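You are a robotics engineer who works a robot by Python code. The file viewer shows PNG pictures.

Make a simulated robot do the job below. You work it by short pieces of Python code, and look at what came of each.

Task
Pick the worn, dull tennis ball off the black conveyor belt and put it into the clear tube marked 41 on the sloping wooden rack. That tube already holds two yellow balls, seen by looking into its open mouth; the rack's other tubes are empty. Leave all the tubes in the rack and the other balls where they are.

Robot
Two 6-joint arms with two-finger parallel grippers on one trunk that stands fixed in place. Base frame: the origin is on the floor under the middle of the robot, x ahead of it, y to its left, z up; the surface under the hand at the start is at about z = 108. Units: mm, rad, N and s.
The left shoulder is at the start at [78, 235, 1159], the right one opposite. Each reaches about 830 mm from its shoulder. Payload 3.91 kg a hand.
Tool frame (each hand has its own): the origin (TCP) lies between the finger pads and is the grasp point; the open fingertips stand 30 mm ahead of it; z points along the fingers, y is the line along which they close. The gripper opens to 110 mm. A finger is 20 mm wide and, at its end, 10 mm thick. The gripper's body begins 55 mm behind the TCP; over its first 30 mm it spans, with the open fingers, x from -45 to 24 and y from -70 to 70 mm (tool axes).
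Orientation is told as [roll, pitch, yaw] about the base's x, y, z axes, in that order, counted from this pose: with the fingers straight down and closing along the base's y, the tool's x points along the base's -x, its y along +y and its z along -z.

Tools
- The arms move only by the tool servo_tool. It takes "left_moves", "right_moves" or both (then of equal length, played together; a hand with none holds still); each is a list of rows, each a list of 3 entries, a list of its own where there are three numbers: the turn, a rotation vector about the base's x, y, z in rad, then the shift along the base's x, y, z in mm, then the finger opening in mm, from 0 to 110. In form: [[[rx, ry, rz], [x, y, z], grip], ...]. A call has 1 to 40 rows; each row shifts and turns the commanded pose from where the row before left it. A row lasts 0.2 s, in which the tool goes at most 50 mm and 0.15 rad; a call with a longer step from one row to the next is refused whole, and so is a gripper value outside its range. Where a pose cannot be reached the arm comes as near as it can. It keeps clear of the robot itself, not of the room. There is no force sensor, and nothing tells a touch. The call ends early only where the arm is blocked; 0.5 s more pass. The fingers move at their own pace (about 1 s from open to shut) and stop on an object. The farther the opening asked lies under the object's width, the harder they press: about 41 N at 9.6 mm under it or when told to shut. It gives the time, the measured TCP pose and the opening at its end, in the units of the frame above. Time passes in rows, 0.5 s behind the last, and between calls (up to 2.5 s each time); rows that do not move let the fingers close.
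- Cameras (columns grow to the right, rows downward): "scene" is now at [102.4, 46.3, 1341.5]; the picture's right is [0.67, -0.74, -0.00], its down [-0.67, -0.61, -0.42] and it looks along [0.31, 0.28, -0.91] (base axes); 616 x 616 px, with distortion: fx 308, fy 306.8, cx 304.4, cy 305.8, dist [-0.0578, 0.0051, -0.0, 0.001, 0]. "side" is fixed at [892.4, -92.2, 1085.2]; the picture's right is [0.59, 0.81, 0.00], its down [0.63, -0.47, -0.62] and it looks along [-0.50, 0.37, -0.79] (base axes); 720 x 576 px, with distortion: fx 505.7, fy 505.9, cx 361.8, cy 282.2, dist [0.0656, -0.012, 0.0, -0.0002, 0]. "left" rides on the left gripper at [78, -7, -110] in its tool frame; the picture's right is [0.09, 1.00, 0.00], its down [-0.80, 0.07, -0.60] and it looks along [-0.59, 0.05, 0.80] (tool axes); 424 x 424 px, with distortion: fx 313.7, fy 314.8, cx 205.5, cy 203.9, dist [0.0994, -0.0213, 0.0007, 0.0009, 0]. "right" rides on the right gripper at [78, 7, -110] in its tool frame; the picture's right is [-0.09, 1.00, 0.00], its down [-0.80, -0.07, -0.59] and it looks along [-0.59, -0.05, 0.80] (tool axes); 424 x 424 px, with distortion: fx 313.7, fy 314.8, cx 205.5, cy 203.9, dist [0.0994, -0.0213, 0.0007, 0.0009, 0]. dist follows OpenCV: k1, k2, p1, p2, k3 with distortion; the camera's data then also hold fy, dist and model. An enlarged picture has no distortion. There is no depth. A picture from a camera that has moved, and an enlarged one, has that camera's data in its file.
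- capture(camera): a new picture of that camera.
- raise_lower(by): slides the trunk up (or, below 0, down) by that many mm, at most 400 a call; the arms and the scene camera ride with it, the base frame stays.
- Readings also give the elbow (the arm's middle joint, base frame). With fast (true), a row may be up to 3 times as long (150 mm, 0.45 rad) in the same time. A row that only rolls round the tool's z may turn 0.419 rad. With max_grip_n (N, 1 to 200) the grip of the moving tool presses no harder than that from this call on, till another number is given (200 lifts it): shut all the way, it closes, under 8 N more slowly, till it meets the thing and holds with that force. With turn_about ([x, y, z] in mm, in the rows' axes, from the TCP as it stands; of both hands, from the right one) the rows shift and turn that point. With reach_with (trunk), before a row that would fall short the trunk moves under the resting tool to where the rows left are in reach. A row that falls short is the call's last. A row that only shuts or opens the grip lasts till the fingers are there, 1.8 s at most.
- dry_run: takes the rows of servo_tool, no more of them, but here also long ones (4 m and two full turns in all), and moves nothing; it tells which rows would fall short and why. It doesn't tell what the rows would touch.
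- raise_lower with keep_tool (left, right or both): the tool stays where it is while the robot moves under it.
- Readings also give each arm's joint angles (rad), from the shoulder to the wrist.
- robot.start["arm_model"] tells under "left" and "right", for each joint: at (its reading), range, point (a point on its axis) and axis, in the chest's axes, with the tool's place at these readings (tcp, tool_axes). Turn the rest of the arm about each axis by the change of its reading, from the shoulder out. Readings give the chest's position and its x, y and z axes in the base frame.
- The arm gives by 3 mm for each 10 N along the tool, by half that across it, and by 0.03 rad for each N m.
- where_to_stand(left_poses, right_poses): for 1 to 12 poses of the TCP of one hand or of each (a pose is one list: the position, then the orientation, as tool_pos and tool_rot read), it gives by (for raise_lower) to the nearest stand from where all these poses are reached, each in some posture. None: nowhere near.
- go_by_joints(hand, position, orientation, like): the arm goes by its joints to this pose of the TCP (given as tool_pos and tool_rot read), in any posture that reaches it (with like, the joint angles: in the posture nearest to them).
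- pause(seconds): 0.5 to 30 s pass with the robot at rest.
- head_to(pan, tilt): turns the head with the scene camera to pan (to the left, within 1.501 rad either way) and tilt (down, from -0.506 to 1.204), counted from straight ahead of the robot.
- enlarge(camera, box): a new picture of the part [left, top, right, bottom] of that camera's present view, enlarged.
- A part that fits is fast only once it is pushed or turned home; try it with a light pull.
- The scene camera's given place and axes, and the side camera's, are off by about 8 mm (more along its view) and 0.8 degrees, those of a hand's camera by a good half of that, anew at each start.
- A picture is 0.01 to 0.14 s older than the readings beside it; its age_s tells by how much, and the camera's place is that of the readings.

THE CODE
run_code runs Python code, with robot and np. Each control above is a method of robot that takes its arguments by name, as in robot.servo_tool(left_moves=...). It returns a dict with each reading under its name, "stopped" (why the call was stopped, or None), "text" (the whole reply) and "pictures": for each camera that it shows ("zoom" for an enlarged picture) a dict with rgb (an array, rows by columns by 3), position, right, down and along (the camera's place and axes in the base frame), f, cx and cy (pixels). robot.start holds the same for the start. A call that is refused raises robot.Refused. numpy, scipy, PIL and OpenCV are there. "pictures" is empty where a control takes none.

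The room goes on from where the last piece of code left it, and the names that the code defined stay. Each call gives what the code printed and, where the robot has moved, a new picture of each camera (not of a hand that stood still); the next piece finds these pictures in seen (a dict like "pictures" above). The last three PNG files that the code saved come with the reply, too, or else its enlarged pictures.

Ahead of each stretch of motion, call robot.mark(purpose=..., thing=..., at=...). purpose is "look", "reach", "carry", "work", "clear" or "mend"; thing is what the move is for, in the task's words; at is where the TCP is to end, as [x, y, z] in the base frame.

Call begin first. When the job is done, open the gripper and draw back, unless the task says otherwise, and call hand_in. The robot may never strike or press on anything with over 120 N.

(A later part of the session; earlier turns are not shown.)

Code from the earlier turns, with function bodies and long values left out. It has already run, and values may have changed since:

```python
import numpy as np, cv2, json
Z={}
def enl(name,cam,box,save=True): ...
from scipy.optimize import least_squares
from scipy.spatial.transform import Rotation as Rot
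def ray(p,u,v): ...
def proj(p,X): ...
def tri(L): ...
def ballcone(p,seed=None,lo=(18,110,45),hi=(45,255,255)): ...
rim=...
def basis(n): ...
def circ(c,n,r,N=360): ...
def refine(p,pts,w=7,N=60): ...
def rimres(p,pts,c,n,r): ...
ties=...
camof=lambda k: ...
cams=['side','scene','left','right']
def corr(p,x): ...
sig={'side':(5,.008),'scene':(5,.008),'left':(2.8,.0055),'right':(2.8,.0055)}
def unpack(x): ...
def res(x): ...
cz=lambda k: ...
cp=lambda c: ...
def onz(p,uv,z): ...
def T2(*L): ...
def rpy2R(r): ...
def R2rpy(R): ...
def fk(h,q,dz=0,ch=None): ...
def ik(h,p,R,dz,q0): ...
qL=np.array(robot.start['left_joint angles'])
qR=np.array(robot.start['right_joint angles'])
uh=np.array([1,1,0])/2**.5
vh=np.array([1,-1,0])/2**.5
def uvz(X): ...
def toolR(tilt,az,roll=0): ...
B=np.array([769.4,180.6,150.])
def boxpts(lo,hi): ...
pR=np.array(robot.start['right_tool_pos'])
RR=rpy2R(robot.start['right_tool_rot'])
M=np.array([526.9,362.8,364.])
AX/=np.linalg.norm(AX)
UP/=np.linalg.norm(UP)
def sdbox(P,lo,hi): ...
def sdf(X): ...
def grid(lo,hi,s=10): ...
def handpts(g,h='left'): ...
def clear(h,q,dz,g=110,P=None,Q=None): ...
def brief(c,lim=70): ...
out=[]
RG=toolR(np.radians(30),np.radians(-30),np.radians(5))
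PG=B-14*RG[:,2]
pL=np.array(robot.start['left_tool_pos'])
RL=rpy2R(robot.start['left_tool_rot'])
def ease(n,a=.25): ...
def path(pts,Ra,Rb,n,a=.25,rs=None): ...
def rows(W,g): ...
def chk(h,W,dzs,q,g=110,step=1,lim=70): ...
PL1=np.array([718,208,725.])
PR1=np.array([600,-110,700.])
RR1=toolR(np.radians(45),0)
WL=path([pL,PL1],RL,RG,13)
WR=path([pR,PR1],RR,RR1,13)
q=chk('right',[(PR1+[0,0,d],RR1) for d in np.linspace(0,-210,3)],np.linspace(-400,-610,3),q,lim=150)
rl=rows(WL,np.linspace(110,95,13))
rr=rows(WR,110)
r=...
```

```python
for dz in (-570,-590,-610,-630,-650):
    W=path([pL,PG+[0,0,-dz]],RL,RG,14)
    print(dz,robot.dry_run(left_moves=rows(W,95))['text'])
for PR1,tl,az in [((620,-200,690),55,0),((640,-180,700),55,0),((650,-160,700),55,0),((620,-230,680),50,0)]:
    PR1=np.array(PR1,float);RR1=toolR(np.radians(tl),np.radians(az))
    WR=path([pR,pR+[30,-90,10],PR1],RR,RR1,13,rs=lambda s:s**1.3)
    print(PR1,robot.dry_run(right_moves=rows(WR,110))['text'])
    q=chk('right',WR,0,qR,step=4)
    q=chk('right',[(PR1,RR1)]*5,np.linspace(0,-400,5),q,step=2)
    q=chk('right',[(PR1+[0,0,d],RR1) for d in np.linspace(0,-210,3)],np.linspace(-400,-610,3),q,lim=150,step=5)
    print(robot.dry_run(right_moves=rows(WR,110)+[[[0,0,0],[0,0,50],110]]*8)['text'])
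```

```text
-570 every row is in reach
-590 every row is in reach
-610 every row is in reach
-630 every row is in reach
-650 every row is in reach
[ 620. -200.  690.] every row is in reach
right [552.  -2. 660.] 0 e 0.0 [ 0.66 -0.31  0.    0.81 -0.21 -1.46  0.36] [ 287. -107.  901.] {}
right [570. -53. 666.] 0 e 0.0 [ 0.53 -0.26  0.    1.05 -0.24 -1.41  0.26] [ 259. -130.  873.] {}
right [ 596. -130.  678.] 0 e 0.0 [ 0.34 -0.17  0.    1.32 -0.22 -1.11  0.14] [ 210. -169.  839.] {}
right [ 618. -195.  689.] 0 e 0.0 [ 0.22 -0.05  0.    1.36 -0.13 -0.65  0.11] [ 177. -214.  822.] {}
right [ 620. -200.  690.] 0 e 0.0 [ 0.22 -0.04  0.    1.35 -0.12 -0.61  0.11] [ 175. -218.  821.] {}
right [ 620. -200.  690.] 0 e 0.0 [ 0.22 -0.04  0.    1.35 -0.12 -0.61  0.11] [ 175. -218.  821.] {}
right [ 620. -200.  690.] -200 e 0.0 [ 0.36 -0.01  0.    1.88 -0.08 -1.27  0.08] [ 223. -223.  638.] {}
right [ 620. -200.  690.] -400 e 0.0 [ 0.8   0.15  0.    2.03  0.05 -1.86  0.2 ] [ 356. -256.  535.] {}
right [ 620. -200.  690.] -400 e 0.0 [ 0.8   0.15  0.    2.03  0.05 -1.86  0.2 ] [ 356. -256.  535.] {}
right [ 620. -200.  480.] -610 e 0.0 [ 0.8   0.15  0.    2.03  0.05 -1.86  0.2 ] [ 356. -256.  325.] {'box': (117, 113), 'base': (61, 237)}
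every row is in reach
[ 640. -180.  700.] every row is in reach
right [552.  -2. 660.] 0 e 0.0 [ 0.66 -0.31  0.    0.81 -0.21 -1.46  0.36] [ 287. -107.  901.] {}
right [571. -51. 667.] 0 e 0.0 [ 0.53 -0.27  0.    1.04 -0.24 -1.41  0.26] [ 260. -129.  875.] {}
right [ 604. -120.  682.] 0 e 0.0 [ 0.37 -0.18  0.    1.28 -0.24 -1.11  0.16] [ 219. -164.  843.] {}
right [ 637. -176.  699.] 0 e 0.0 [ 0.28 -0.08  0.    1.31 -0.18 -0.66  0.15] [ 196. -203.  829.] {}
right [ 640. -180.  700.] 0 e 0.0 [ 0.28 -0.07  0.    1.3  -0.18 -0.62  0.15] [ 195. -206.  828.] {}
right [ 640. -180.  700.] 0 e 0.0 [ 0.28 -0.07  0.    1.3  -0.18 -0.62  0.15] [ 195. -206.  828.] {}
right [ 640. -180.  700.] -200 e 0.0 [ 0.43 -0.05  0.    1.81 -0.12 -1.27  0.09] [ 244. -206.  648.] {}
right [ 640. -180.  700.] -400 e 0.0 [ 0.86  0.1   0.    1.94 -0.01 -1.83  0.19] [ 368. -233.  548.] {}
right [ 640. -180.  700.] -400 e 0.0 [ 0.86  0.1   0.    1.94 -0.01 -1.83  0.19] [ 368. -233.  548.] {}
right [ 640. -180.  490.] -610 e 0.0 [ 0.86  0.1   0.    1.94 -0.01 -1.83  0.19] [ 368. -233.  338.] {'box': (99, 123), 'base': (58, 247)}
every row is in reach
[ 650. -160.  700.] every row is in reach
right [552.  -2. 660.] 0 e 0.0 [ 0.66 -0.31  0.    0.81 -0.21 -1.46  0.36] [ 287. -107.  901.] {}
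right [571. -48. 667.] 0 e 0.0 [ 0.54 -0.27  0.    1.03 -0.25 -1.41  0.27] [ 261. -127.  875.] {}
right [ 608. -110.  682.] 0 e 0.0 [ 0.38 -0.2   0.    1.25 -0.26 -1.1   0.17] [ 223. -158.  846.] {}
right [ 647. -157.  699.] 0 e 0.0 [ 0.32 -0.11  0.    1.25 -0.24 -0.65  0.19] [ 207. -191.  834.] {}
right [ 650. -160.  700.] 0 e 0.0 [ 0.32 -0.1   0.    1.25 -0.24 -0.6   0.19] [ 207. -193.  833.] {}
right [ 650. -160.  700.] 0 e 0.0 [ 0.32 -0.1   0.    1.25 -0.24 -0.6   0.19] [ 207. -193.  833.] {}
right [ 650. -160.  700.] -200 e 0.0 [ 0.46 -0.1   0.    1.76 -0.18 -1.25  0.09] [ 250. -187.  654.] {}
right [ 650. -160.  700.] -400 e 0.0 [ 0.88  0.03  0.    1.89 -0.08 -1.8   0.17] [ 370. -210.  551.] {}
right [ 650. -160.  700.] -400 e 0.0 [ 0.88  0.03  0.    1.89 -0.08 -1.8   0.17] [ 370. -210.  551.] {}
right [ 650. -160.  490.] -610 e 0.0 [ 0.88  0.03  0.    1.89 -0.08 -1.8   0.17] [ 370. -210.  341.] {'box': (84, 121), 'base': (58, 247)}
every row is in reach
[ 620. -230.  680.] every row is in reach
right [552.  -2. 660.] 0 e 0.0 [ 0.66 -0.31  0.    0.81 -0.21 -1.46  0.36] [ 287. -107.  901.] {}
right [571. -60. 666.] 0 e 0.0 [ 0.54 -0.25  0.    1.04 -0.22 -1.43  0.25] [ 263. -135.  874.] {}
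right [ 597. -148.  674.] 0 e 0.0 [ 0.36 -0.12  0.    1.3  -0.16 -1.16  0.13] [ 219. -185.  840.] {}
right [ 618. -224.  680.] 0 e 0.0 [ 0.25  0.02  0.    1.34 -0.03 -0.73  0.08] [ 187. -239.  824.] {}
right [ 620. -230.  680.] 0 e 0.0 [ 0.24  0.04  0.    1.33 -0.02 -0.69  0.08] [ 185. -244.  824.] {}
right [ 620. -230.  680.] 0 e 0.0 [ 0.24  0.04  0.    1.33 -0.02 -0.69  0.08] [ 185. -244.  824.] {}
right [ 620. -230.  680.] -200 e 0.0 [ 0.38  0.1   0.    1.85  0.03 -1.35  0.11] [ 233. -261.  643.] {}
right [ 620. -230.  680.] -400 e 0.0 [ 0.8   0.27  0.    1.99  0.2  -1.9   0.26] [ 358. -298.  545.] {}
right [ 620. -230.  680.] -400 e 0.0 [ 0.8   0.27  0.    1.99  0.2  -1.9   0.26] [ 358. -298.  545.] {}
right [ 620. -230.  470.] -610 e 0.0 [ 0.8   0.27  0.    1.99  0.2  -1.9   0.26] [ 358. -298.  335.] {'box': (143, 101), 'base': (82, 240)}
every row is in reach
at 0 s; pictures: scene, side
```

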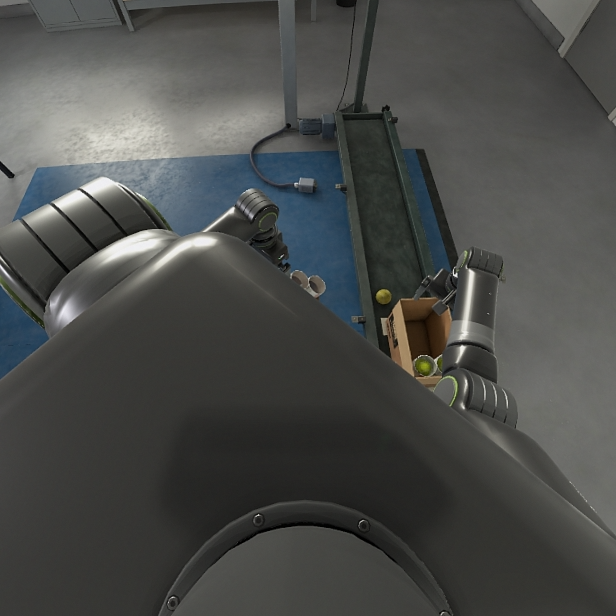

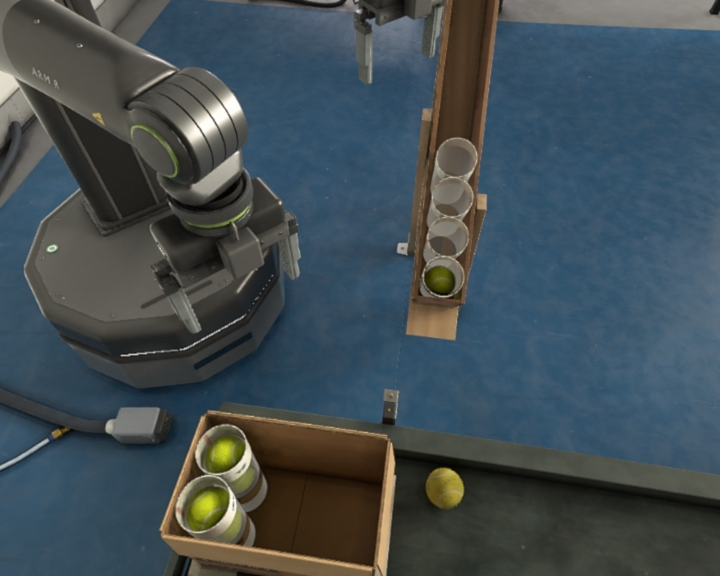

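```python
out=[]
for x in (725,735,745):
 for yy in (195,202,210):
  for z in (720,740,760):
    p=np.array([x,yy,z],float)
    q,e=ik('left',p,RG,0,[.8,.15,0,.7,.4,-1,-.6])
    if e>.5 or q[3]<.45:continue
    q2,e=ik('left',p-[0,0,400],RG,-600,q);c=clear('left',q2,-600,95)
    out.append((min(min(v) for v in c.values()),p,q[3].round(2),brief(c)))
for o in sorted(out,key=lambda o:-o[0])[:12]:print(o)
```

```text
(37, array([745., 210., 760.]), np.float64(0.66), {'box': (115, 40), 'rack': (42, 146), 'tubes': (37, 108)})
(34, array([735., 210., 760.]), np.float64(0.76), {'box': (115, 36), 'rack': (36, 141), 'tubes': (34, 101)})
(33, array([745., 202., 760.]), np.float64(0.66), {'box': (110, 33), 'rack': (44, 150), 'tubes': (41, 112)})
(31, array([725., 210., 760.]), np.float64(0.84), {'box': (116, 31), 'rack': (32, 136), 'tubes': (31, 94)})
(31, array([745., 210., 740.]), np.float64(0.55), {'box': (102, 35), 'rack': (38, 133), 'tubes': (31, 98)})
(30, array([735., 202., 760.]), np.float64(0.76), {'box': (110, 30), 'rack': (39, 145), 'tubes': (38, 105)})
(29, array([745., 202., 740.]), np.float64(0.56), {'box': (96, 29), 'rack': (40, 138), 'tubes': (35, 102)})
(28, array([745., 195., 760.]), np.float64(0.66), {'box': (105, 28), 'rack': (47, 154), 'tubes': (45, 116)})
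(27, array([735., 210., 740.]), np.float64(0.67), {'box': (102, 30), 'rack': (33, 127), 'tubes': (27, 91)})
(25, array([725., 210., 740.]), np.float64(0.76), {'box': (103, 28), 'rack': (30, 122), 'tubes': (25, 84)})
(24, array([725., 202., 760.]), np.float64(0.84), {'box': (110, 24), 'rack': (34, 140), 'tubes': (35, 99)})
(24, array([735., 195., 760.]), np.float64(0.76), {'box': (105, 24), 'rack': (41, 149), 'tubes': (42, 109)})
at 0 s; pictures: none, as the robot has not moved
```

```python
PL1=np.array([745,208,750.]);PR1=np.array([640,-185,700.]);RR1=toolR(np.radians(55),0)
WL=path([pL,PL1],RL,RG,13);WR=path([pR,pR+[30,-90,10],PR1],RR,RR1,13,rs=lambda s:s**1.3)
rl=rows(WL,np.linspace(110,96,13));rr=rows(WR,110)
print(max(np.linalg.norm(r[1]) for r in rl),max(np.linalg.norm(r[0]) for r in rr))
d=robot.dry_run(left_moves=rl,right_moves=rr)['text'];print(d)
if d.startswith('every row'):
    robot.mark(purpose='reach',thing='worn, dull tennis ball',at=PL1.tolist())
    r1=robot.servo_tool(left_moves=rl,right_moves=rr);print(r1['text'])
```

```text
42.99698212540175 0.11233558450090064
every row is in reach
clock: 4.2
left_tool_pos: [742.4, 207.1, 748.7]
left_tool_rot: [0.05, -0.524, -0.628]
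left_finger_gap: 96.3
left_joint angles: [0.845, 0.178, 0.0, 0.686, 0.471, -1.056, -0.646]
left_elbow: [366.9, 262.0, 946.8]
right_tool_pos: [639.5, -183.7, 700.8]
right_tool_rot: [0.009, -0.959, -0.005]
right_finger_gap: 110.0
right_joint angles: [0.265, -0.061, 0.0, 1.319, -0.155, -0.616, 0.133]
right_elbow: [189.3, -207.9, 824.2]
left joints allow a turn about the tool's z of: [2.269, -3.665]
right joints allow a turn about the tool's z of: [2.793, -3.142]
trunk travel left (down, up): [-654.0, 286.0]
chest position: [5.6, 0.6, 1163.2]
chest axes: [[1.0, 0.0, -0.0046], [0.0, 1.0, -0.0003], [0.0046, 0.0003, 1.0]]
head pan, tilt: [0.738, 1.134]
at 4 s; pictures: scene, right, left, side
```

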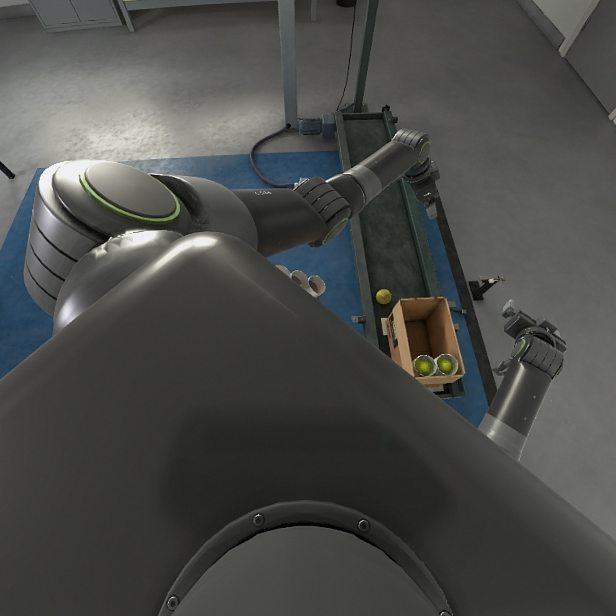

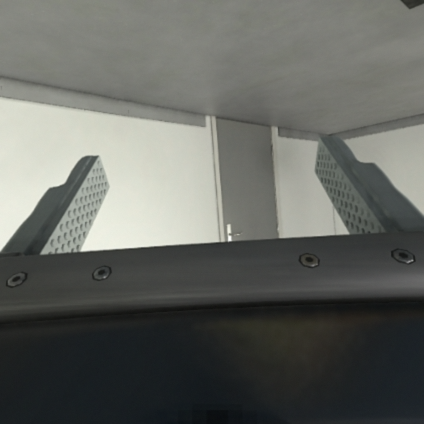

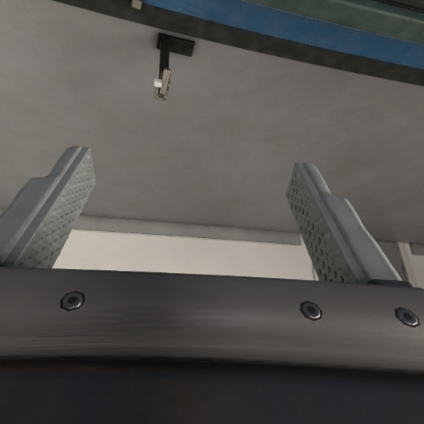

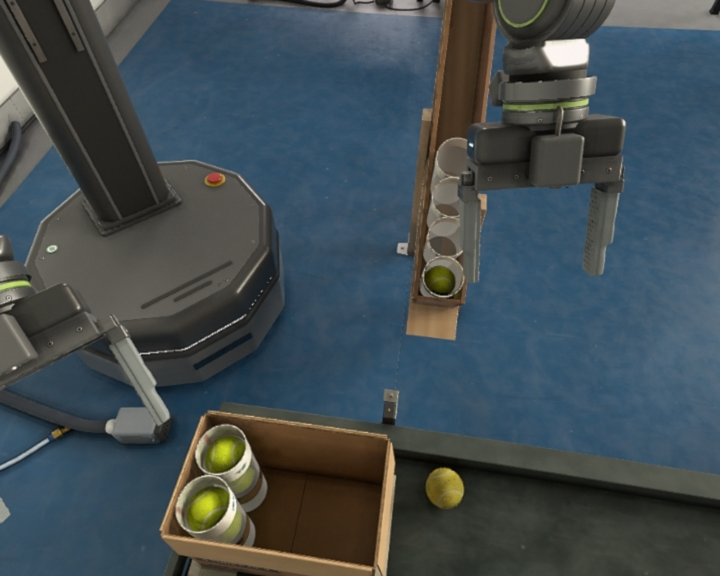

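```python
S1=dict(seen)
robot.mark(purpose='reach',thing='worn, dull tennis ball',at=[742,207,349])
r2=robot.raise_lower(by=-400,keep_tool='right');print(r2['text'])
```

```text
clock: 10.7
left_tool_pos: [741.3, 206.4, 350.6]
left_tool_rot: [0.05, -0.524, -0.628]
left_finger_gap: 96.3
left_joint angles: [0.848, 0.178, 0.0, 0.677, 0.473, -1.051, -0.649]
left_elbow: [366.4, 262.7, 551.1]
right_tool_pos: [640.4, -185.2, 701.0]
right_tool_rot: [0.009, -0.959, -0.005]
right_finger_gap: 110.0
right_joint angles: [0.848, 0.112, 0.0, 1.962, 0.01, -1.833, 0.194]
right_elbow: [364.7, -243.0, 544.6]
trunk travel left (down, up): [-254.0, 686.0]
chest position: [2.9, 0.8, 764.0]
chest axes: [[1.0, 0.0, -0.0052], [0.0, 1.0, -0.0002], [0.0052, 0.0002, 1.0]]
head pan, tilt: [0.738, 1.134]
at 11 s; pictures: scene, left, side
```

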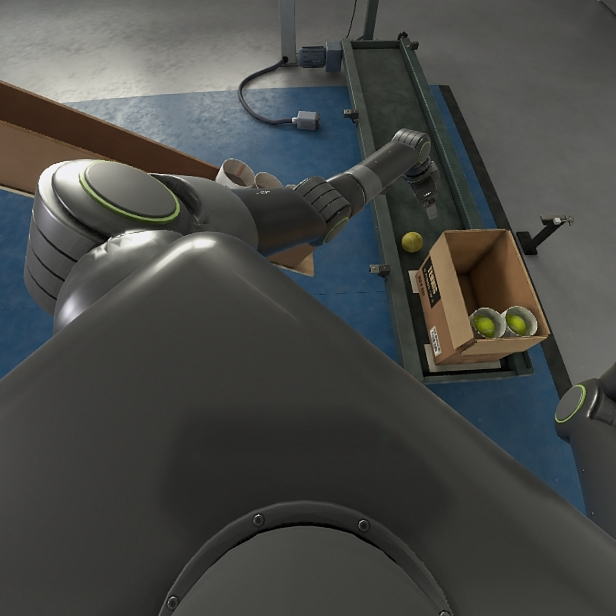

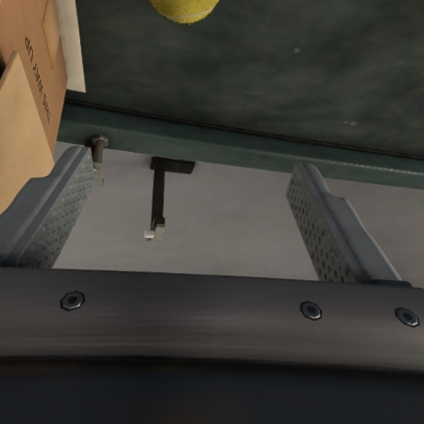

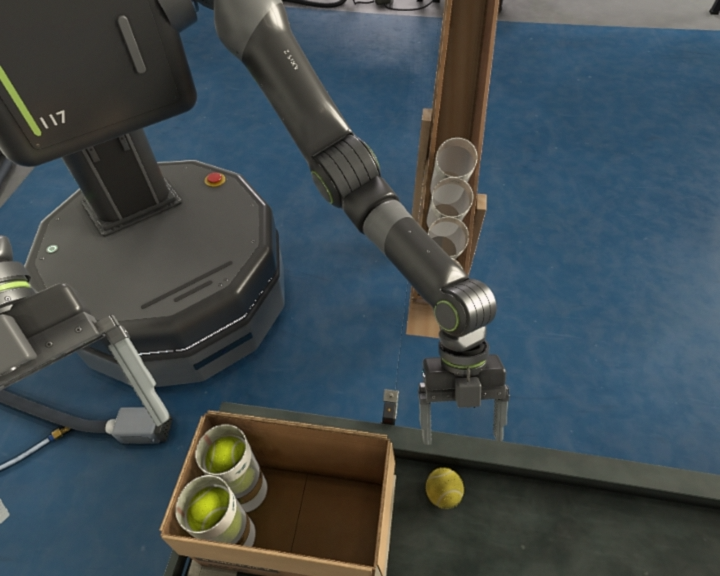

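```python
S2=dict(seen)
enl('scene_ball2','scene',[362,222,432,292])
enl('left_ball2','left',[140,0,230,60])
enl('side_hand2','side',[400,340,530,460])
```

```text
at 11 s; pictures: 071_zoom.png, 072_zoom.png, 073_zoom.png
```

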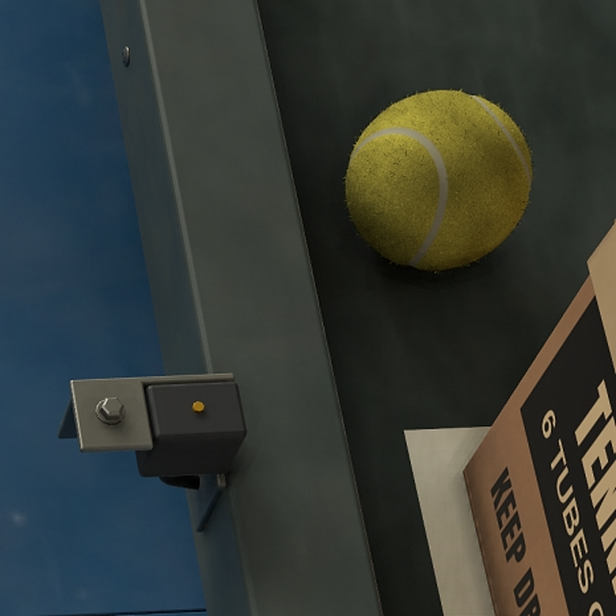

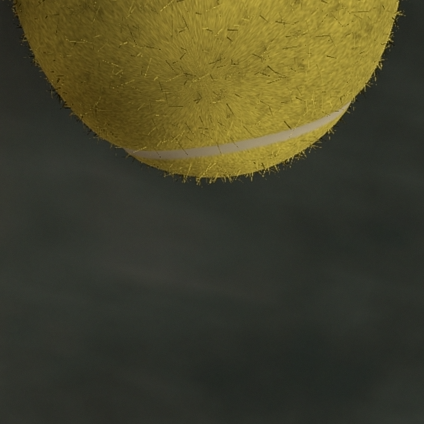

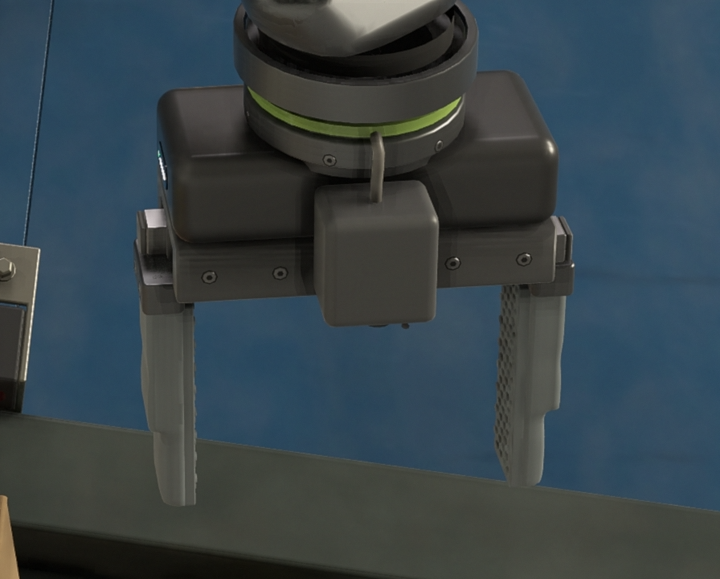

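```python
enl('left_fa','left',[45,130,125,210])
enl('left_fb','left',[265,145,345,225])
pT=np.array(r2['left_tool_pos']);RT=rpy2R(r2['left_tool_rot']);w=r2['left_finger_gap']/2
for k,s in(('left_fa',-1),('left_fb',1),('side_hand2',-1),('side_hand2',1)):
    print(k,proj(Z[k],pT+np.array([[10,s*w,30],[-10,s*w,30],[10,s*(w+10),30],[-10,s*(w+10),30],[10,s*w,0]])@RT.T).round(1).tolist())
```

```text
left_fa [[326.3, 25.9], [345.8, 220.0], [211.8, 16.6], [239.8, 212.1], [227.5, 194.4]]
left_fb [[224.5, 33.0], [168.6, 214.1], [330.0, 41.5], [266.9, 221.4], [324.9, 209.7]]
side_hand2 [[190.0, 490.1], [198.3, 532.7], [158.6, 491.5], [166.1, 534.2], [189.7, 412.7]]
side_hand2 [[492.9, 476.0], [508.6, 518.3], [524.4, 474.6], [540.8, 516.9], [497.0, 398.3]]
at 11 s; pictures: 074_zoom.png, 075_zoom.png
```

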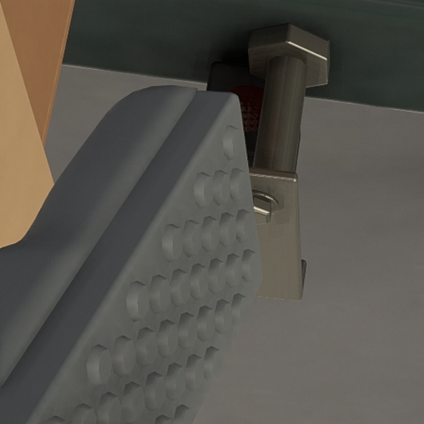

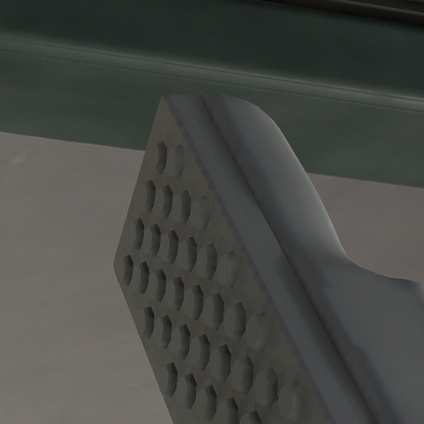

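```python
def corr(p,x,e=None):
    A=np.stack([p['right'],p['down'],p['along']],1);q=dict(p)
    q['position']=p['position']+A@x[:3]
    A2=A@Rot.from_rotvec(x[3:]).as_matrix()
    if e is not None:
        q['position']=q['position']+e[:3];A2=Rot.from_rotvec(e[3:]).as_matrix()@A2
    q['right'],q['down'],q['along']=A2.T
    return q
def ballpts(p,seed,lo=(22,120,45),hi=(45,255,255),keep=None,n=24):
    hsv=cv2.cvtColor(p['rgb'],cv2.COLOR_RGB2HSV);m=cv2.inRange(hsv,lo,hi)
    m=cv2.morphologyEx(m,cv2.MORPH_OPEN,np.ones((3,3),np.uint8))
    m=cv2.morphologyEx(m,cv2.MORPH_CLOSE,cv2.getStructuringElement(cv2.MORPH_ELLIPSE,(21,21)))
    m=cv2.morphologyEx(m,cv2.MORPH_OPEN,cv2.getStructuringElement(cv2.MORPH_ELLIPSE,(11,11)))
    cs,_=cv2.findContours(m,cv2.RETR_EXTERNAL,cv2.CHAIN_APPROX_NONE)
    c=max(cs,key=lambda c:cv2.pointPolygonTest(c,seed,True))[:,0].astype(float)
    H,W_=m.shape;c=c[(c[:,0]>3)&(c[:,1]>3)&(c[:,0]<W_-4)&(c[:,1]<H-4)]
    if keep is not None:c=c[keep(c)]
    return c[np.linspace(0,len(c)-1,n).astype(int)]
BP={k:ballpts(Z[k],sd) for k,sd in [('side_ball',(380,280)),('scene_ball',(300,320)),('left_ball',(210,215)),('scene_ball2',(440,180)),('left_ball2',(200,60))]}
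BP['right_ball']=ballpts(Z['right_ball'],(210,210),lo=(24,130,45),keep=lambda c:c[:,0]>135)
del ties['ball']
ties['led']['scene_ball2']=(198.5,406.5);ties['bolt']['scene_ball2']=(109,409);ties['tape']['scene_ball2']=(404,430)
stop={k:0 for k in Z}
for k in('scene_ball2','left_ball2','side_hand2','left_fa','left_fb'):stop[k]=2
# (picture, tool pos, tool R, gap, sx, sy, pixel, sigma, rigid with camera)
FT=[('left_fa',pT,RT,2*w,1,-1,(237,95),5),('left_fa',pT,RT,2*w,-1,-1,(260,288),7),('left_fb',pT,RT,2*w,1,1,(163,95),5),('left_fb',pT,RT,2*w,-1,1,(114,266),7),
    ('side_hand2',pT,RT,2*w,-1,-1,(196,505),5),('side_hand2',pT,RT,2*w,-1,1,(507,486),5),
    ('side_rack',pL,RL,110,-1,-1,(147,234),4),('side_rack',pL,RL,110,-1,1,(317,165),4),
    ('side_g',pR,RR,110,-1,-1,(286,550),7),('side_g',pR,RR,110,-1,1,(562,394),7)]
def bundle():
    names=list(ties);grp=sorted({(camof(k),stop[k]) for k in Z if camof(k)!='side'})
    def un(x):
        C={c:x[6*i:6*i+6] for i,c in enumerate(cams)};o=24
        E={g:x[o+6*i:o+6*i+6] for i,g in enumerate(grp)};o+=6*len(grp)
        T={n:x[o+3*i:o+3*i+3] for i,n in enumerate(names)};o+=3*len(names)
        return C,E,T,x[o:o+6],x[o+6:o+10],x[o+10:]
    def res(x):
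        C,E,T,y,b,ft=un(x);r=[];cache={}
        def cam(k):
            if k not in cache:cache[k]=corr(Z[k],C[camof(k)],E.get((camof(k),stop[k])))
            return cache[k]
        for c in cams:r+=list(C[c][:3]/np.array(sig[c][0]))+list(C[c][3:]/sig[c][1])
        for g in grp:r+=list(E[g][:3]/1.2)+list(E[g][3:]/.002)
        for n in names:
            for k,uv in ties[n].items():r+=list((proj(cam(k),T[n])[0]-uv)/(3 if n=='boxc' else 1.2))
        for k in rim:r+=list(rimres(cam(k),rim[k],y[:3],np.r_[y[3:5],1],y[5])/2)
        for k,c in BP.items():
            p=cam(k);D=((c[:,0]-p['cx'])/p['f'])[:,None]*p['right']+((c[:,1]-p['cy'])/p['f'])[:,None]*p['down']+p['along'];D/=np.linalg.norm(D,axis=1)[:,None]
            r+=list((np.linalg.norm(np.cross(b[:3]-p['position'],D),axis=1)-b[3])/.7)
        for k,P,R,g,sx,sy,uv,sg in FT:
            p=corr(Z[k],C[camof(k)])
            r+=list((proj(p,P+R@np.array([sx*ft[0],sy*(g/2+ft[1]),ft[2]]))[0]-uv)/sg)
        r+=[(ft[0]-10)/.5,ft[1]/.7,(ft[2]-29.5)/1,(b[3]-32.7)/.7]
        return np.array(r)
    x0=np.r_[np.zeros(24+6*len(grp)),np.ravel([tri([(Z[k]['position'],ray(Z[k],*uv)) for k,uv in ties[n].items()])[0] for n in names]),M,.47,-.48,36.2,B,32.5,10,0,29.5]
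    s=least_squares(res,x0,x_scale='jac',loss='soft_l1')
    return un(s.x),s,un(np.sqrt(np.diag(np.linalg.inv(s.jac.T@s.jac))))
sig={'side':([5,5,8],.009),'scene':([5,5,8],.009),'left':([3,3,5],.006),'right':([3,3,5],.006)}
(C,E,T,y,b,ft),s,sd=bundle()
print(C,E,T,'tube',y,sd[3],'ball',b,sd[4],'ft',ft,s.cost,sep='\n');print(s.fun[-24:].round(1))
print({n:uvz(T[n]).round(1) for n in T},uvz(b[:3]))
```

```text
{'side': array([ 0.49 ,  2.282,  1.73 , -0.007,  0.002,  0.006]), 'scene': array([ -2.645,   3.806, -14.725,  -0.007,   0.002,   0.001]), 'left': array([ 4.976, -5.406,  2.016,  0.002,  0.009,  0.007]), 'right': array([-0.993, -1.01 , -9.577,  0.006, -0.   , -0.001])}
{('left', 0): array([-0.019, -0.127, -0.06 ,  0.   ,  0.   ,  0.   ]), ('left', 2): array([ 0.216,  0.055,  0.275, -0.   , -0.   ,  0.   ]), ('right', 0): array([-0.296, -0.126,  0.115, -0.   ,  0.001,  0.   ]), ('scene', 0): array([-0.184,  0.007, -0.17 , -0.   ,  0.   ,  0.   ]), ('scene', 2): array([-0.074, -0.06 ,  0.244, -0.   , -0.   , -0.   ])}
{'led': array([605.014, 183.98 , 175.931]), 'bolt': array([583.534, 206.063, 176.53 ]), 'tape': array([691.492, 134.311, 109.391]), 'boxc': array([691.088, 108.225, 330.339])}
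tube
[521.731 366.785 359.292   0.477  -0.494  36.614]
[0.971 0.934 1.707 0.01  0.011 0.136]
ball
[765.972 182.327 143.154  32.534]
[1.304 1.173 2.522 0.136]
ft
[ 9.84   0.369 29.359]
49.65455003577836
[-0.1 -0.2  0.4 -0.5  0.1 -0.1 -0.2  0.7 -0.1 -0.2  0.2  0.3  0.4 -0.1 -0.5 -0.2 -0.3 -0.5 -0.6  0.2 -0.3  0.5 -0.1 -0.2]
{'led': array([557.9, 297.7, 175.9]), 'bolt': array([558.3, 266.9, 176.5]), 'tape': array([583.9, 394. , 109.4]), 'boxc': array([565.2, 412.1, 330.3])} [670.549 412.7   143.154]
at 11 s; pictures: none, as the robot has not moved
```

```python
B=b[:3].copy();M=y[:3].copy();AX=np.r_[y[3:5],1];AX/=np.linalg.norm(AX)
UP=np.cross(AX,uh);UP*=np.sign(UP[2]);UP/=np.linalg.norm(UP)
_sdf0=sdf
def sdf(X):
    o=_sdf0(X);o2=_sdf0(X+3*uh+3.5*vh+[0,0,7])
    for k in('box','rail','belt','sensor'):o[k]=o2[k]
    return o
PG=B-14*RG[:,2];print(PG)
q=np.array(r2['left_joint angles'])
q=chk('left',[(pT,RG)]*3,np.linspace(-400,-610,3),q,96)
PPRE=PG-55*RG[:,2]+[0,0,15]
q=chk('left',path([pT,PPRE],RG,RG,4)+path([PPRE,PG],RG,RG,3),-610,q,96)
q=chk('right',[(np.array(r2['right_tool_pos'])-[0,0,210],RR1)],-610,np.array(r2['right_joint angles']),lim=150)
```

```text
[759.91  185.827 155.278]
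left [741. 206. 351.] -400 e 0.0 [ 0.86  0.18  0.    0.65  0.47 -1.05 -0.65] [371. 262. 553.] {'box': (111, 35)}
left [741. 206. 351.] -505 e 0.0 [ 0.88  0.22  0.    0.98  0.46 -1.36 -0.51] [375. 275. 456.] {'box': (111, 35)}
left [741. 206. 351.] -610 e 0.0 [ 1.    0.27  0.    1.1   0.49 -1.59 -0.42] [398. 283. 390.] {'box': (111, 35), 'rack': (34, 148), 'tubes': (37, 111)}
left [741. 206. 351.] -610 e 0.0 [ 1.    0.27  0.    1.1   0.49 -1.59 -0.42] [398. 283. 390.] {'box': (111, 35), 'rack': (34, 148), 'tubes': (37, 111)}
left [740. 205. 325.] -610 e 0.0 [ 0.96  0.25  0.    1.09  0.48 -1.55 -0.44] [392. 281. 377.] {'box': (94, 30), 'rack': (30, 134), 'tubes': (30, 98)}
left [739. 203. 284.] -610 e 0.0 [ 0.91  0.23  0.    1.06  0.46 -1.46 -0.47] [381. 277. 360.] {'box': (73, 27), 'rack': (31, 114), 'tubes': (24, 83)}
left [737. 201. 243.] -610 e 0.0 [ 0.86  0.21  0.    1.    0.44 -1.37 -0.5 ] [372. 272. 346.] {'box': (64, 24), 'rail': (141, 65), 'rack': (31, 99), 'tubes': (28, 87)}
left [736. 200. 218.] -610 e 0.0 [ 0.85  0.19  0.    0.96  0.44 -1.31 -0.53] [367. 269. 339.] {'box': (63, 23), 'rail': (116, 41), 'rack': (30, 97), 'tubes': (32, 98)}
left [736. 200. 218.] -610 e 0.0 [ 0.85  0.19  0.    0.96  0.44 -1.31 -0.53] [367. 269. 339.] {'box': (63, 23), 'rail': (116, 41), 'rack': (30, 97), 'tubes': (32, 98)}
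left [743. 195. 199.] -610 e 0.0 [ 0.87  0.18  0.    0.85  0.44 -1.23 -0.55] [372. 263. 344.] {'box': (59, 23), 'rail': (97, 29), 'belt': (135, 53), 'sensor': (94, 65), 'rack': (34, 107), 'tubes': (36, 115)}
left [753. 190. 174.] -610 e 0.0 [ 0.91  0.16  0.    0.68  0.44 -1.11 -0.6 ] [381. 254. 356.] {'box': (55, 23), 'rail': (72, 23), 'belt': (110, 28), 'sensor': (80, 52), 'rack': (37, 125), 'tubes': (40, 138)}
left [760. 186. 155.] -610 e 0.0 [ 0.97  0.15  0.    0.51  0.47 -1.   -0.65] [392. 246. 372.] {'box': (53, 23), 'rail': (53, 18), 'belt': (91, 9), 'sensor': (73, 47), 'rack': (44, 140), 'tubes': (43, 155), 'floor': (144, 62)}
right [ 640. -185.  491.] -610 e 0.0 [ 0.86  0.12  0.    1.94  0.01 -1.83  0.19] [ 369. -240.  339.] {'box': (104, 131), 'base': (62, 248)}
at 11 s; pictures: none, as the robot has not moved
```

```python
robot.mark(purpose='reach',thing='worn, dull tennis ball',at=[741,206,351])
r3=robot.raise_lower(by=-205,keep_tool='left');print(r3['text'])
```

```text
clock: 14.4
left_tool_pos: [741.4, 206.8, 351.0]
left_tool_rot: [0.05, -0.524, -0.628]
left_finger_gap: 96.3
left_joint angles: [0.976, 0.269, 0.0, 1.124, 0.49, -1.585, -0.428]
left_elbow: [397.0, 283.3, 386.3]
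right_tool_pos: [640.1, -184.7, 494.4]
right_tool_rot: [0.009, -0.959, -0.005]
right_finger_gap: 110.0
right_joint angles: [0.848, 0.11, 0.0, 1.96, 0.009, -1.831, 0.194]
right_elbow: [364.9, -240.6, 343.3]
trunk travel left (down, up): [-49.0, 891.0]
chest position: [2.0, -0.0, 557.8]
chest axes: [[1.0, 0.0, -0.0052], [0.0, 1.0, -0.0003], [0.0052, 0.0003, 1.0]]
head pan, tilt: [0.738, 1.134]
at 14 s; pictures: scene, right, side
```

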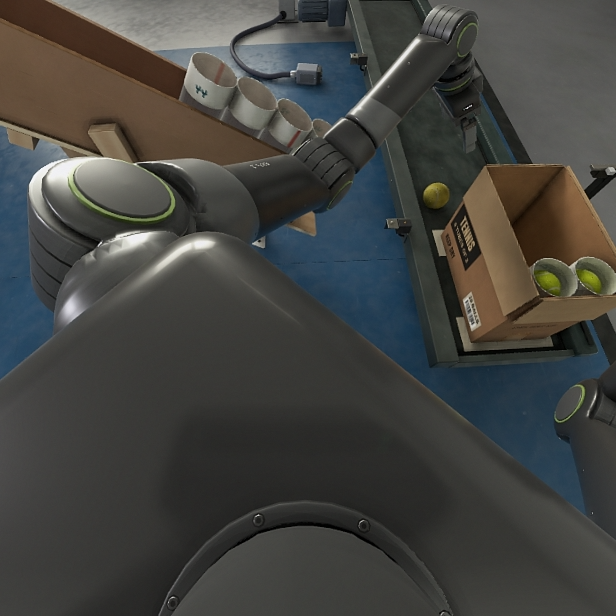

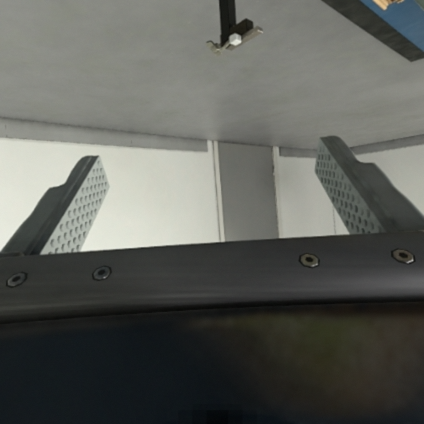

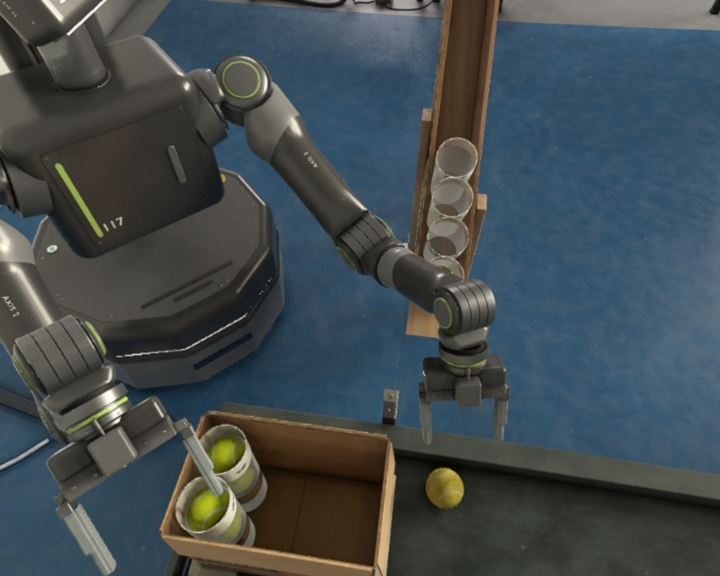

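```python
S3=dict(seen)
def cur(r,h='left'):return np.array(r[h+'_tool_pos']),rpy2R(r[h+'_tool_rot'])
p,R=cur(r3)
PPRE=PG-38*RG[:,2]+[0,0,16]
W=path([p,[744,203,250],PPRE],R,RG,6,a=.3)
chk('left',W,-605,np.array(r3['left_joint angles']),96)
rl=rows(W,96)
d=robot.dry_run(left_moves=rl+rows(path([PPRE,PG],RG,RG,3),96))['text'];print(d)
if d.startswith('every row'):
    robot.mark(purpose='reach',thing='worn, dull tennis ball',at=PG.round(1).tolist())
    r4=robot.servo_tool(left_moves=rl);print(r4['text']);print(PPRE)
```

```text
left [741. 207. 351.] -605 e 0.0 [ 0.99  0.27  0.    1.1   0.49 -1.58 -0.43] [397. 283. 392.] {'box': (112, 36), 'rack': (36, 148), 'tubes': (38, 111)}
left [742. 206. 338.] -605 e 0.0 [ 0.97  0.26  0.    1.09  0.49 -1.56 -0.44] [394. 282. 387.] {'box': (102, 33), 'rack': (34, 141), 'tubes': (34, 105)}
left [742. 205. 310.] -605 e 0.0 [ 0.94  0.24  0.    1.06  0.47 -1.5  -0.46] [388. 279. 376.] {'box': (85, 31), 'rack': (33, 127), 'tubes': (28, 92)}
left [743. 203. 277.] -605 e 0.0 [ 0.91  0.23  0.    1.01  0.46 -1.42 -0.49] [381. 275. 365.] {'box': (71, 29), 'rack': (34, 113), 'tubes': (25, 86)}
left [743. 200. 245.] -605 e 0.0 [ 0.89  0.21  0.    0.95  0.45 -1.34 -0.52] [376. 270. 357.] {'box': (64, 27), 'rail': (143, 68), 'rack': (35, 104), 'tubes': (27, 91)}
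left [744. 197. 217.] -605 e 0.0 [ 0.87  0.19  0.    0.89  0.44 -1.27 -0.54] [373. 265. 351.] {'box': (61, 25), 'rail': (115, 43), 'rack': (36, 104), 'tubes': (32, 104)}
left [743. 195. 204.] -605 e 0.0 [ 0.87  0.18  0.    0.85  0.44 -1.23 -0.55] [372. 262. 349.] {'box': (59, 23), 'rail': (102, 33), 'belt': (140, 58), 'sensor': (98, 69), 'rack': (36, 106), 'tubes': (36, 112)}
every row is in reach
clock: 16.6
left_tool_pos: [743.9, 194.9, 202.6]
left_tool_rot: [0.05, -0.522, -0.627]
left_finger_gap: 96.3
left_joint angles: [0.859, 0.18, 0.0, 0.859, 0.435, -1.225, -0.557]
left_elbow: [373.0, 261.6, 346.4]
right_tool_pos: [640.3, -184.7, 494.3]
right_tool_rot: [0.009, -0.959, -0.005]
right_finger_gap: 110.0
right_joint angles: [0.848, 0.11, 0.0, 1.958, 0.009, -1.829, 0.194]
right_elbow: [364.9, -240.6, 343.3]
left joints allow a turn about the tool's z of: [2.443, -3.491]
trunk travel left (down, up): [-49.0, 891.0]
chest position: [1.9, -0.1, 557.8]
chest axes: [[1.0, 0.0, -0.0051], [0.0, 1.0, -0.0002], [0.0051, 0.0002, 1.0]]
head pan, tilt: [0.738, 1.134]
[743.456 195.327 204.187]
at 17 s; pictures: scene, left, side
```

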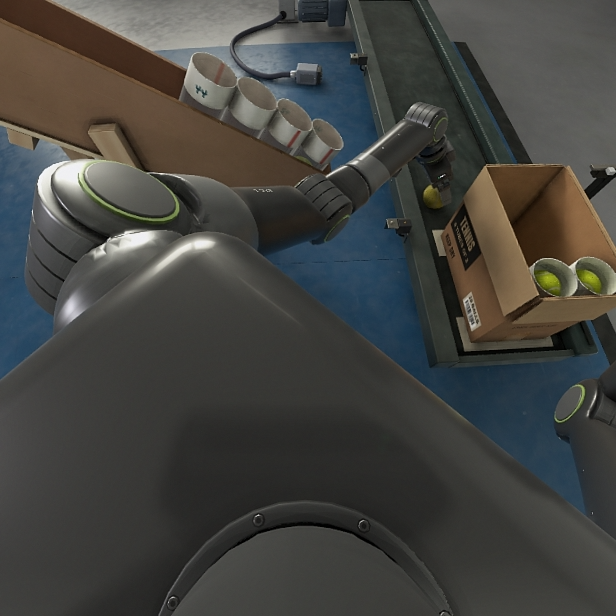

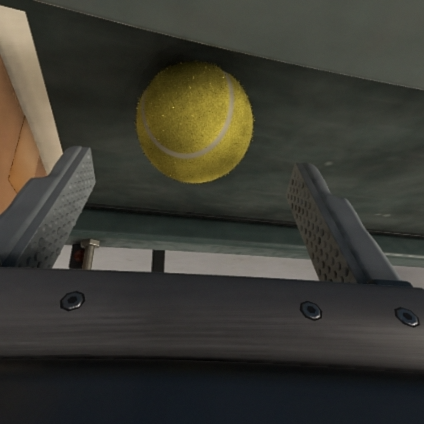

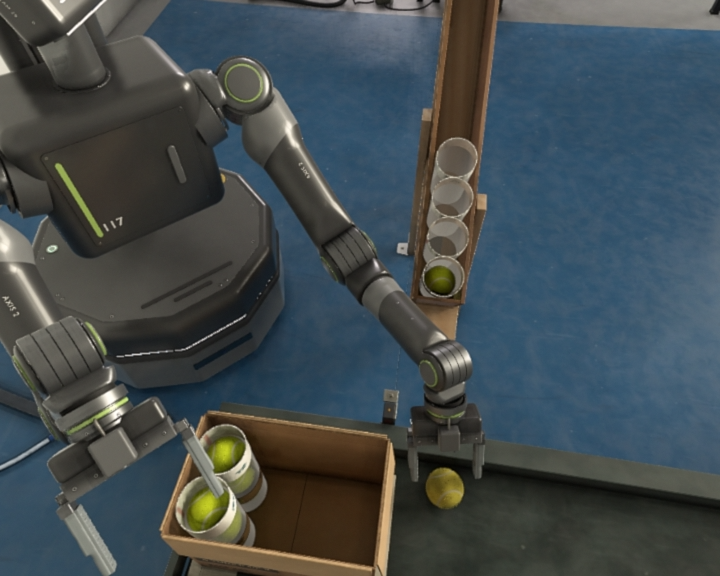

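```python
S4=dict(seen)
enl('left_ball4','left',[115,42,275,202])
enl('scene_t4','scene',[290,105,360,175])
enl('side_hand4','side',[390,410,500,520])
for k in('left_ball4','scene_t4','side_hand4'):stop[k]=4
BP['left_ball4']=ballpts(Z['left_ball4'],(212,212))
def fitball(p,c,r=32.5):
    D=np.array([ray(p,*q) for q in c])
    s=least_squares(lambda x:np.linalg.norm(np.cross(x-p['position'],D),axis=1)-r,B,loss='soft_l1',f_scale=.3)
    return s.x,np.std(s.fun)
p4,R4=cur(r4)
Xb,e=fitball(cz('left_ball4'),BP['left_ball4']);print(Xb,e,B,R4.T@(Xb-p4),R4.T@(B-p4))
print(proj(cz('side_hand4'),p4+np.array([[-10,-48.5,29.4],[-10,48.5,29.4]])@R4.T))
print(proj(cz('scene_t4'),circ(M,AX,36.6,8)))
```

```text
[767.729 182.053 140.052] 1.6252813601261595 [765.972 182.327 143.154] [ 7.927  0.195 67.693] [ 7.753 -0.44  64.178]
[[216.256 376.794]
 [516.845 360.9  ]]
[[245.117 271.1  ]
 [339.145 367.864]
 [428.791 398.616]
 [462.066 350.114]
 [424.721 254.119]
 [338.313 162.528]
 [248.333 125.415]
 [207.445 168.742]]
at 17 s; pictures: 081_zoom.png, 082_zoom.png, 083_zoom.png
```

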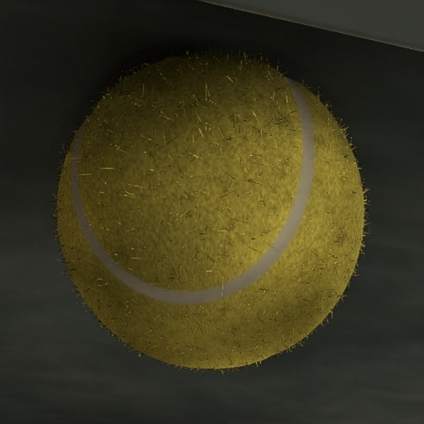

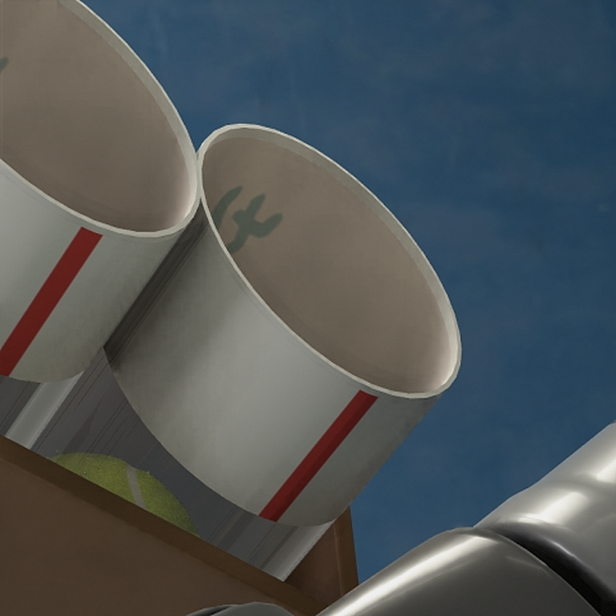

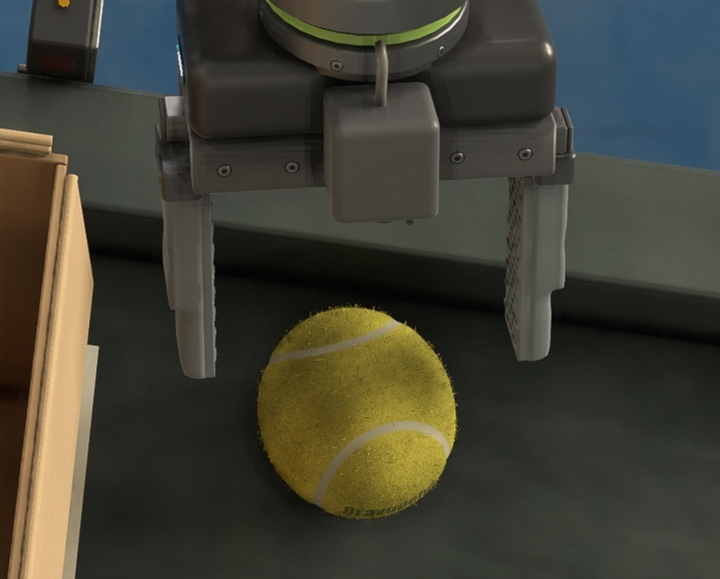

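```python
BP['left_ball4']=ballpts(Z['left_ball4'],(212,212),lo=(18,90,25),keep=lambda c:(c[:,1]>170)|(c[:,0]>300))
Xb,e=fitball(cz('left_ball4'),BP['left_ball4']);print(Xb,e,B)
rim['scene_t4']=[(240,127),(290,141),(350,181),(405,238),(444,300),(459,350),(446,386),(415,396),(365,383),(300,340),(245,277),(210,215),(199,168),(212,137)]
FT+=[('side_hand4',p4,R4,96.3,-1,-1,(215,377),5),('side_hand4',p4,R4,96.3,-1,1,(518,361),5)]
(C,E,T,y,b,ft),s,sd=bundle()
print('tube',y,sd[3],'ball',b,sd[4],'ft',ft,s.cost,sep='\n')
B=b[:3].copy();M=y[:3].copy();AX=np.r_[y[3:5],1];AX/=np.linalg.norm(AX);UP=np.cross(AX,uh);UP*=np.sign(UP[2]);UP/=np.linalg.norm(UP)
print(AX)
for dz in(-400,-350,-300,-250):
  for tl in(0,-10,-20,-33):
    R=toolR(np.radians(tl),np.radians(-45),0);p=M+19*AX-14*R[:,2]
    q,e=ik('left',p,R,dz,[.6,.4,0,1.2,.4,-1.7,-.6]);print(dz,tl,p.round(),round(e,1),q.round(2),brief(clear('left',q,dz,78)))
```

```text
[764.421 184.002 141.991] 0.1907572887630623 [765.972 182.327 143.154]
tube
[521.356 367.202 358.847   0.484  -0.483  36.652]
[0.818 0.774 1.39  0.008 0.009 0.117]
ball
[765.571 182.893 142.014  32.569]
[0.912 0.839 1.564 0.105]
ft
[ 9.815  0.349 29.315]
54.66226259578258
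[ 0.399 -0.399  0.826]
-400 0 [529. 360. 389.] 0.0 [ 0.45  0.45  0.    1.52  0.46 -1.96 -0.69] {'rack': (66, 48), 'tubes': (46, 2)}
-400 -10 [531. 358. 388.] 13.1 [ 0.5   0.38  0.    1.43  0.27 -2.01 -0.76] {'rack': (79, 42), 'tubes': (54, -4)}
-400 -20 [532. 356. 388.] 29.9 [ 0.57  0.31  0.    1.28  0.05 -2.01 -0.83] {'rack': (95, 34), 'tubes': (67, -11)}
-400 -33 [534. 354. 386.] 38.9 [ 0.71  0.23  0.    0.94 -0.22 -2.01 -0.89] {'rack': (125, 34), 'tubes': (81, -13)}
-350 0 [529. 360. 389.] 0.0 [ 0.41  0.4   0.    1.41  0.4  -1.82 -0.75] {'rack': (90, 48), 'tubes': (66, 2)}
-350 -10 [531. 358. 388.] 0.0 [ 0.48  0.34  0.    1.32  0.21 -1.93 -0.79] {'rack': (109, 48), 'tubes': (81, 2)}
-350 -20 [532. 356. 388.] 0.0 [ 0.55  0.28  0.    1.19  0.02 -1.99 -0.83] {'rack': (126, 49), 'tubes': (91, 3)}
-350 -33 [534. 354. 386.] 4.5 [ 0.65  0.21  0.    0.96 -0.21 -2.01 -0.86] {'rack': (141, 49), 'tubes': (93, 1)}
-300 0 [529. 360. 389.] 0.0 [ 0.4   0.36  0.    1.28  0.36 -1.68 -0.79] {'rack': (116, 48), 'tubes': (75, 2)}
-300 -10 [531. 358. 388.] 0.0 [ 0.47  0.3   0.    1.17  0.17 -1.77 -0.8 ] {'rack': (133, 48), 'tubes': (85, 2)}
-300 -20 [532. 356. 388.] 0.0 [ 0.55  0.25  0.    1.04 -0.   -1.83 -0.82] {'rack': (139, 49), 'tubes': (91, 3)}
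-300 -33 [534. 354. 386.] 0.0 [ 0.67  0.19  0.    0.77 -0.2  -1.85 -0.81] {'rack': (143, 51), 'tubes': (95, 4)}
-250 0 [529. 360. 389.] 0.0 [ 0.4   0.33  0.    1.1   0.32 -1.52 -0.84] {'rack': (123, 48), 'tubes': (75, 2)}
-250 -10 [531. 358. 388.] 0.0 [ 0.48  0.28  0.    0.99  0.15 -1.6  -0.82] {'rack': (133, 48), 'tubes': (85, 2)}
-250 -20 [532. 356. 388.] 0.0 [ 0.58  0.23  0.    0.82 -0.02 -1.64 -0.8 ] {'rack': (139, 49), 'tubes': (91, 3)}
-250 -33 [534. 354. 386.] 0.0 [ 0.77  0.18  0.    0.4  -0.19 -1.58 -0.74] {'rack': (143, 51), 'tubes': (95, 4)}
at 17 s; pictures: none, as the robot has not moved
```

```python
B=np.array([765.3,183.2,142.2]);PG=B-15*RG[:,2]
p,R=cur(r4)
W=path([p,PG],R,RG,4,a=.35)
rl=rows(W,[94,91,88,85])+[[[0,0,0],[0,0,0],0]]
robot.mark(purpose='reach',thing='worn, dull tennis ball',at=PG.round(1).tolist())
r5=robot.servo_tool(left_moves=rl,max_grip_n=20);print(r5['text']);print(PG)
```

```text
clock: 20.4
left_tool_pos: [759.6, 186.8, 156.1]
left_tool_rot: [0.049, -0.518, -0.618]
left_finger_gap: 64.3
left_joint angles: [0.962, 0.154, 0.0, 0.499, 0.466, -0.984, -0.648]
left_elbow: [390.6, 244.7, 377.3]
right_tool_pos: [640.2, -184.7, 494.3]
right_tool_rot: [0.009, -0.959, -0.005]
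right_finger_gap: 110.0
right_joint angles: [0.848, 0.11, 0.0, 1.96, 0.009, -1.829, 0.194]
right_elbow: [364.9, -240.6, 343.3]
left joints allow a turn about the tool's z of: [2.269, -3.665]
trunk travel left (down, up): [-49.0, 891.0]
chest position: [1.9, -0.1, 557.8]
chest axes: [[1.0, 0.0001, -0.0051], [-0.0001, 1.0, -0.0001], [0.0051, 0.0001, 1.0]]
head pan, tilt: [0.738, 1.134]
[758.805 186.95  155.19 ]
at 20 s; pictures: scene, left, side
```

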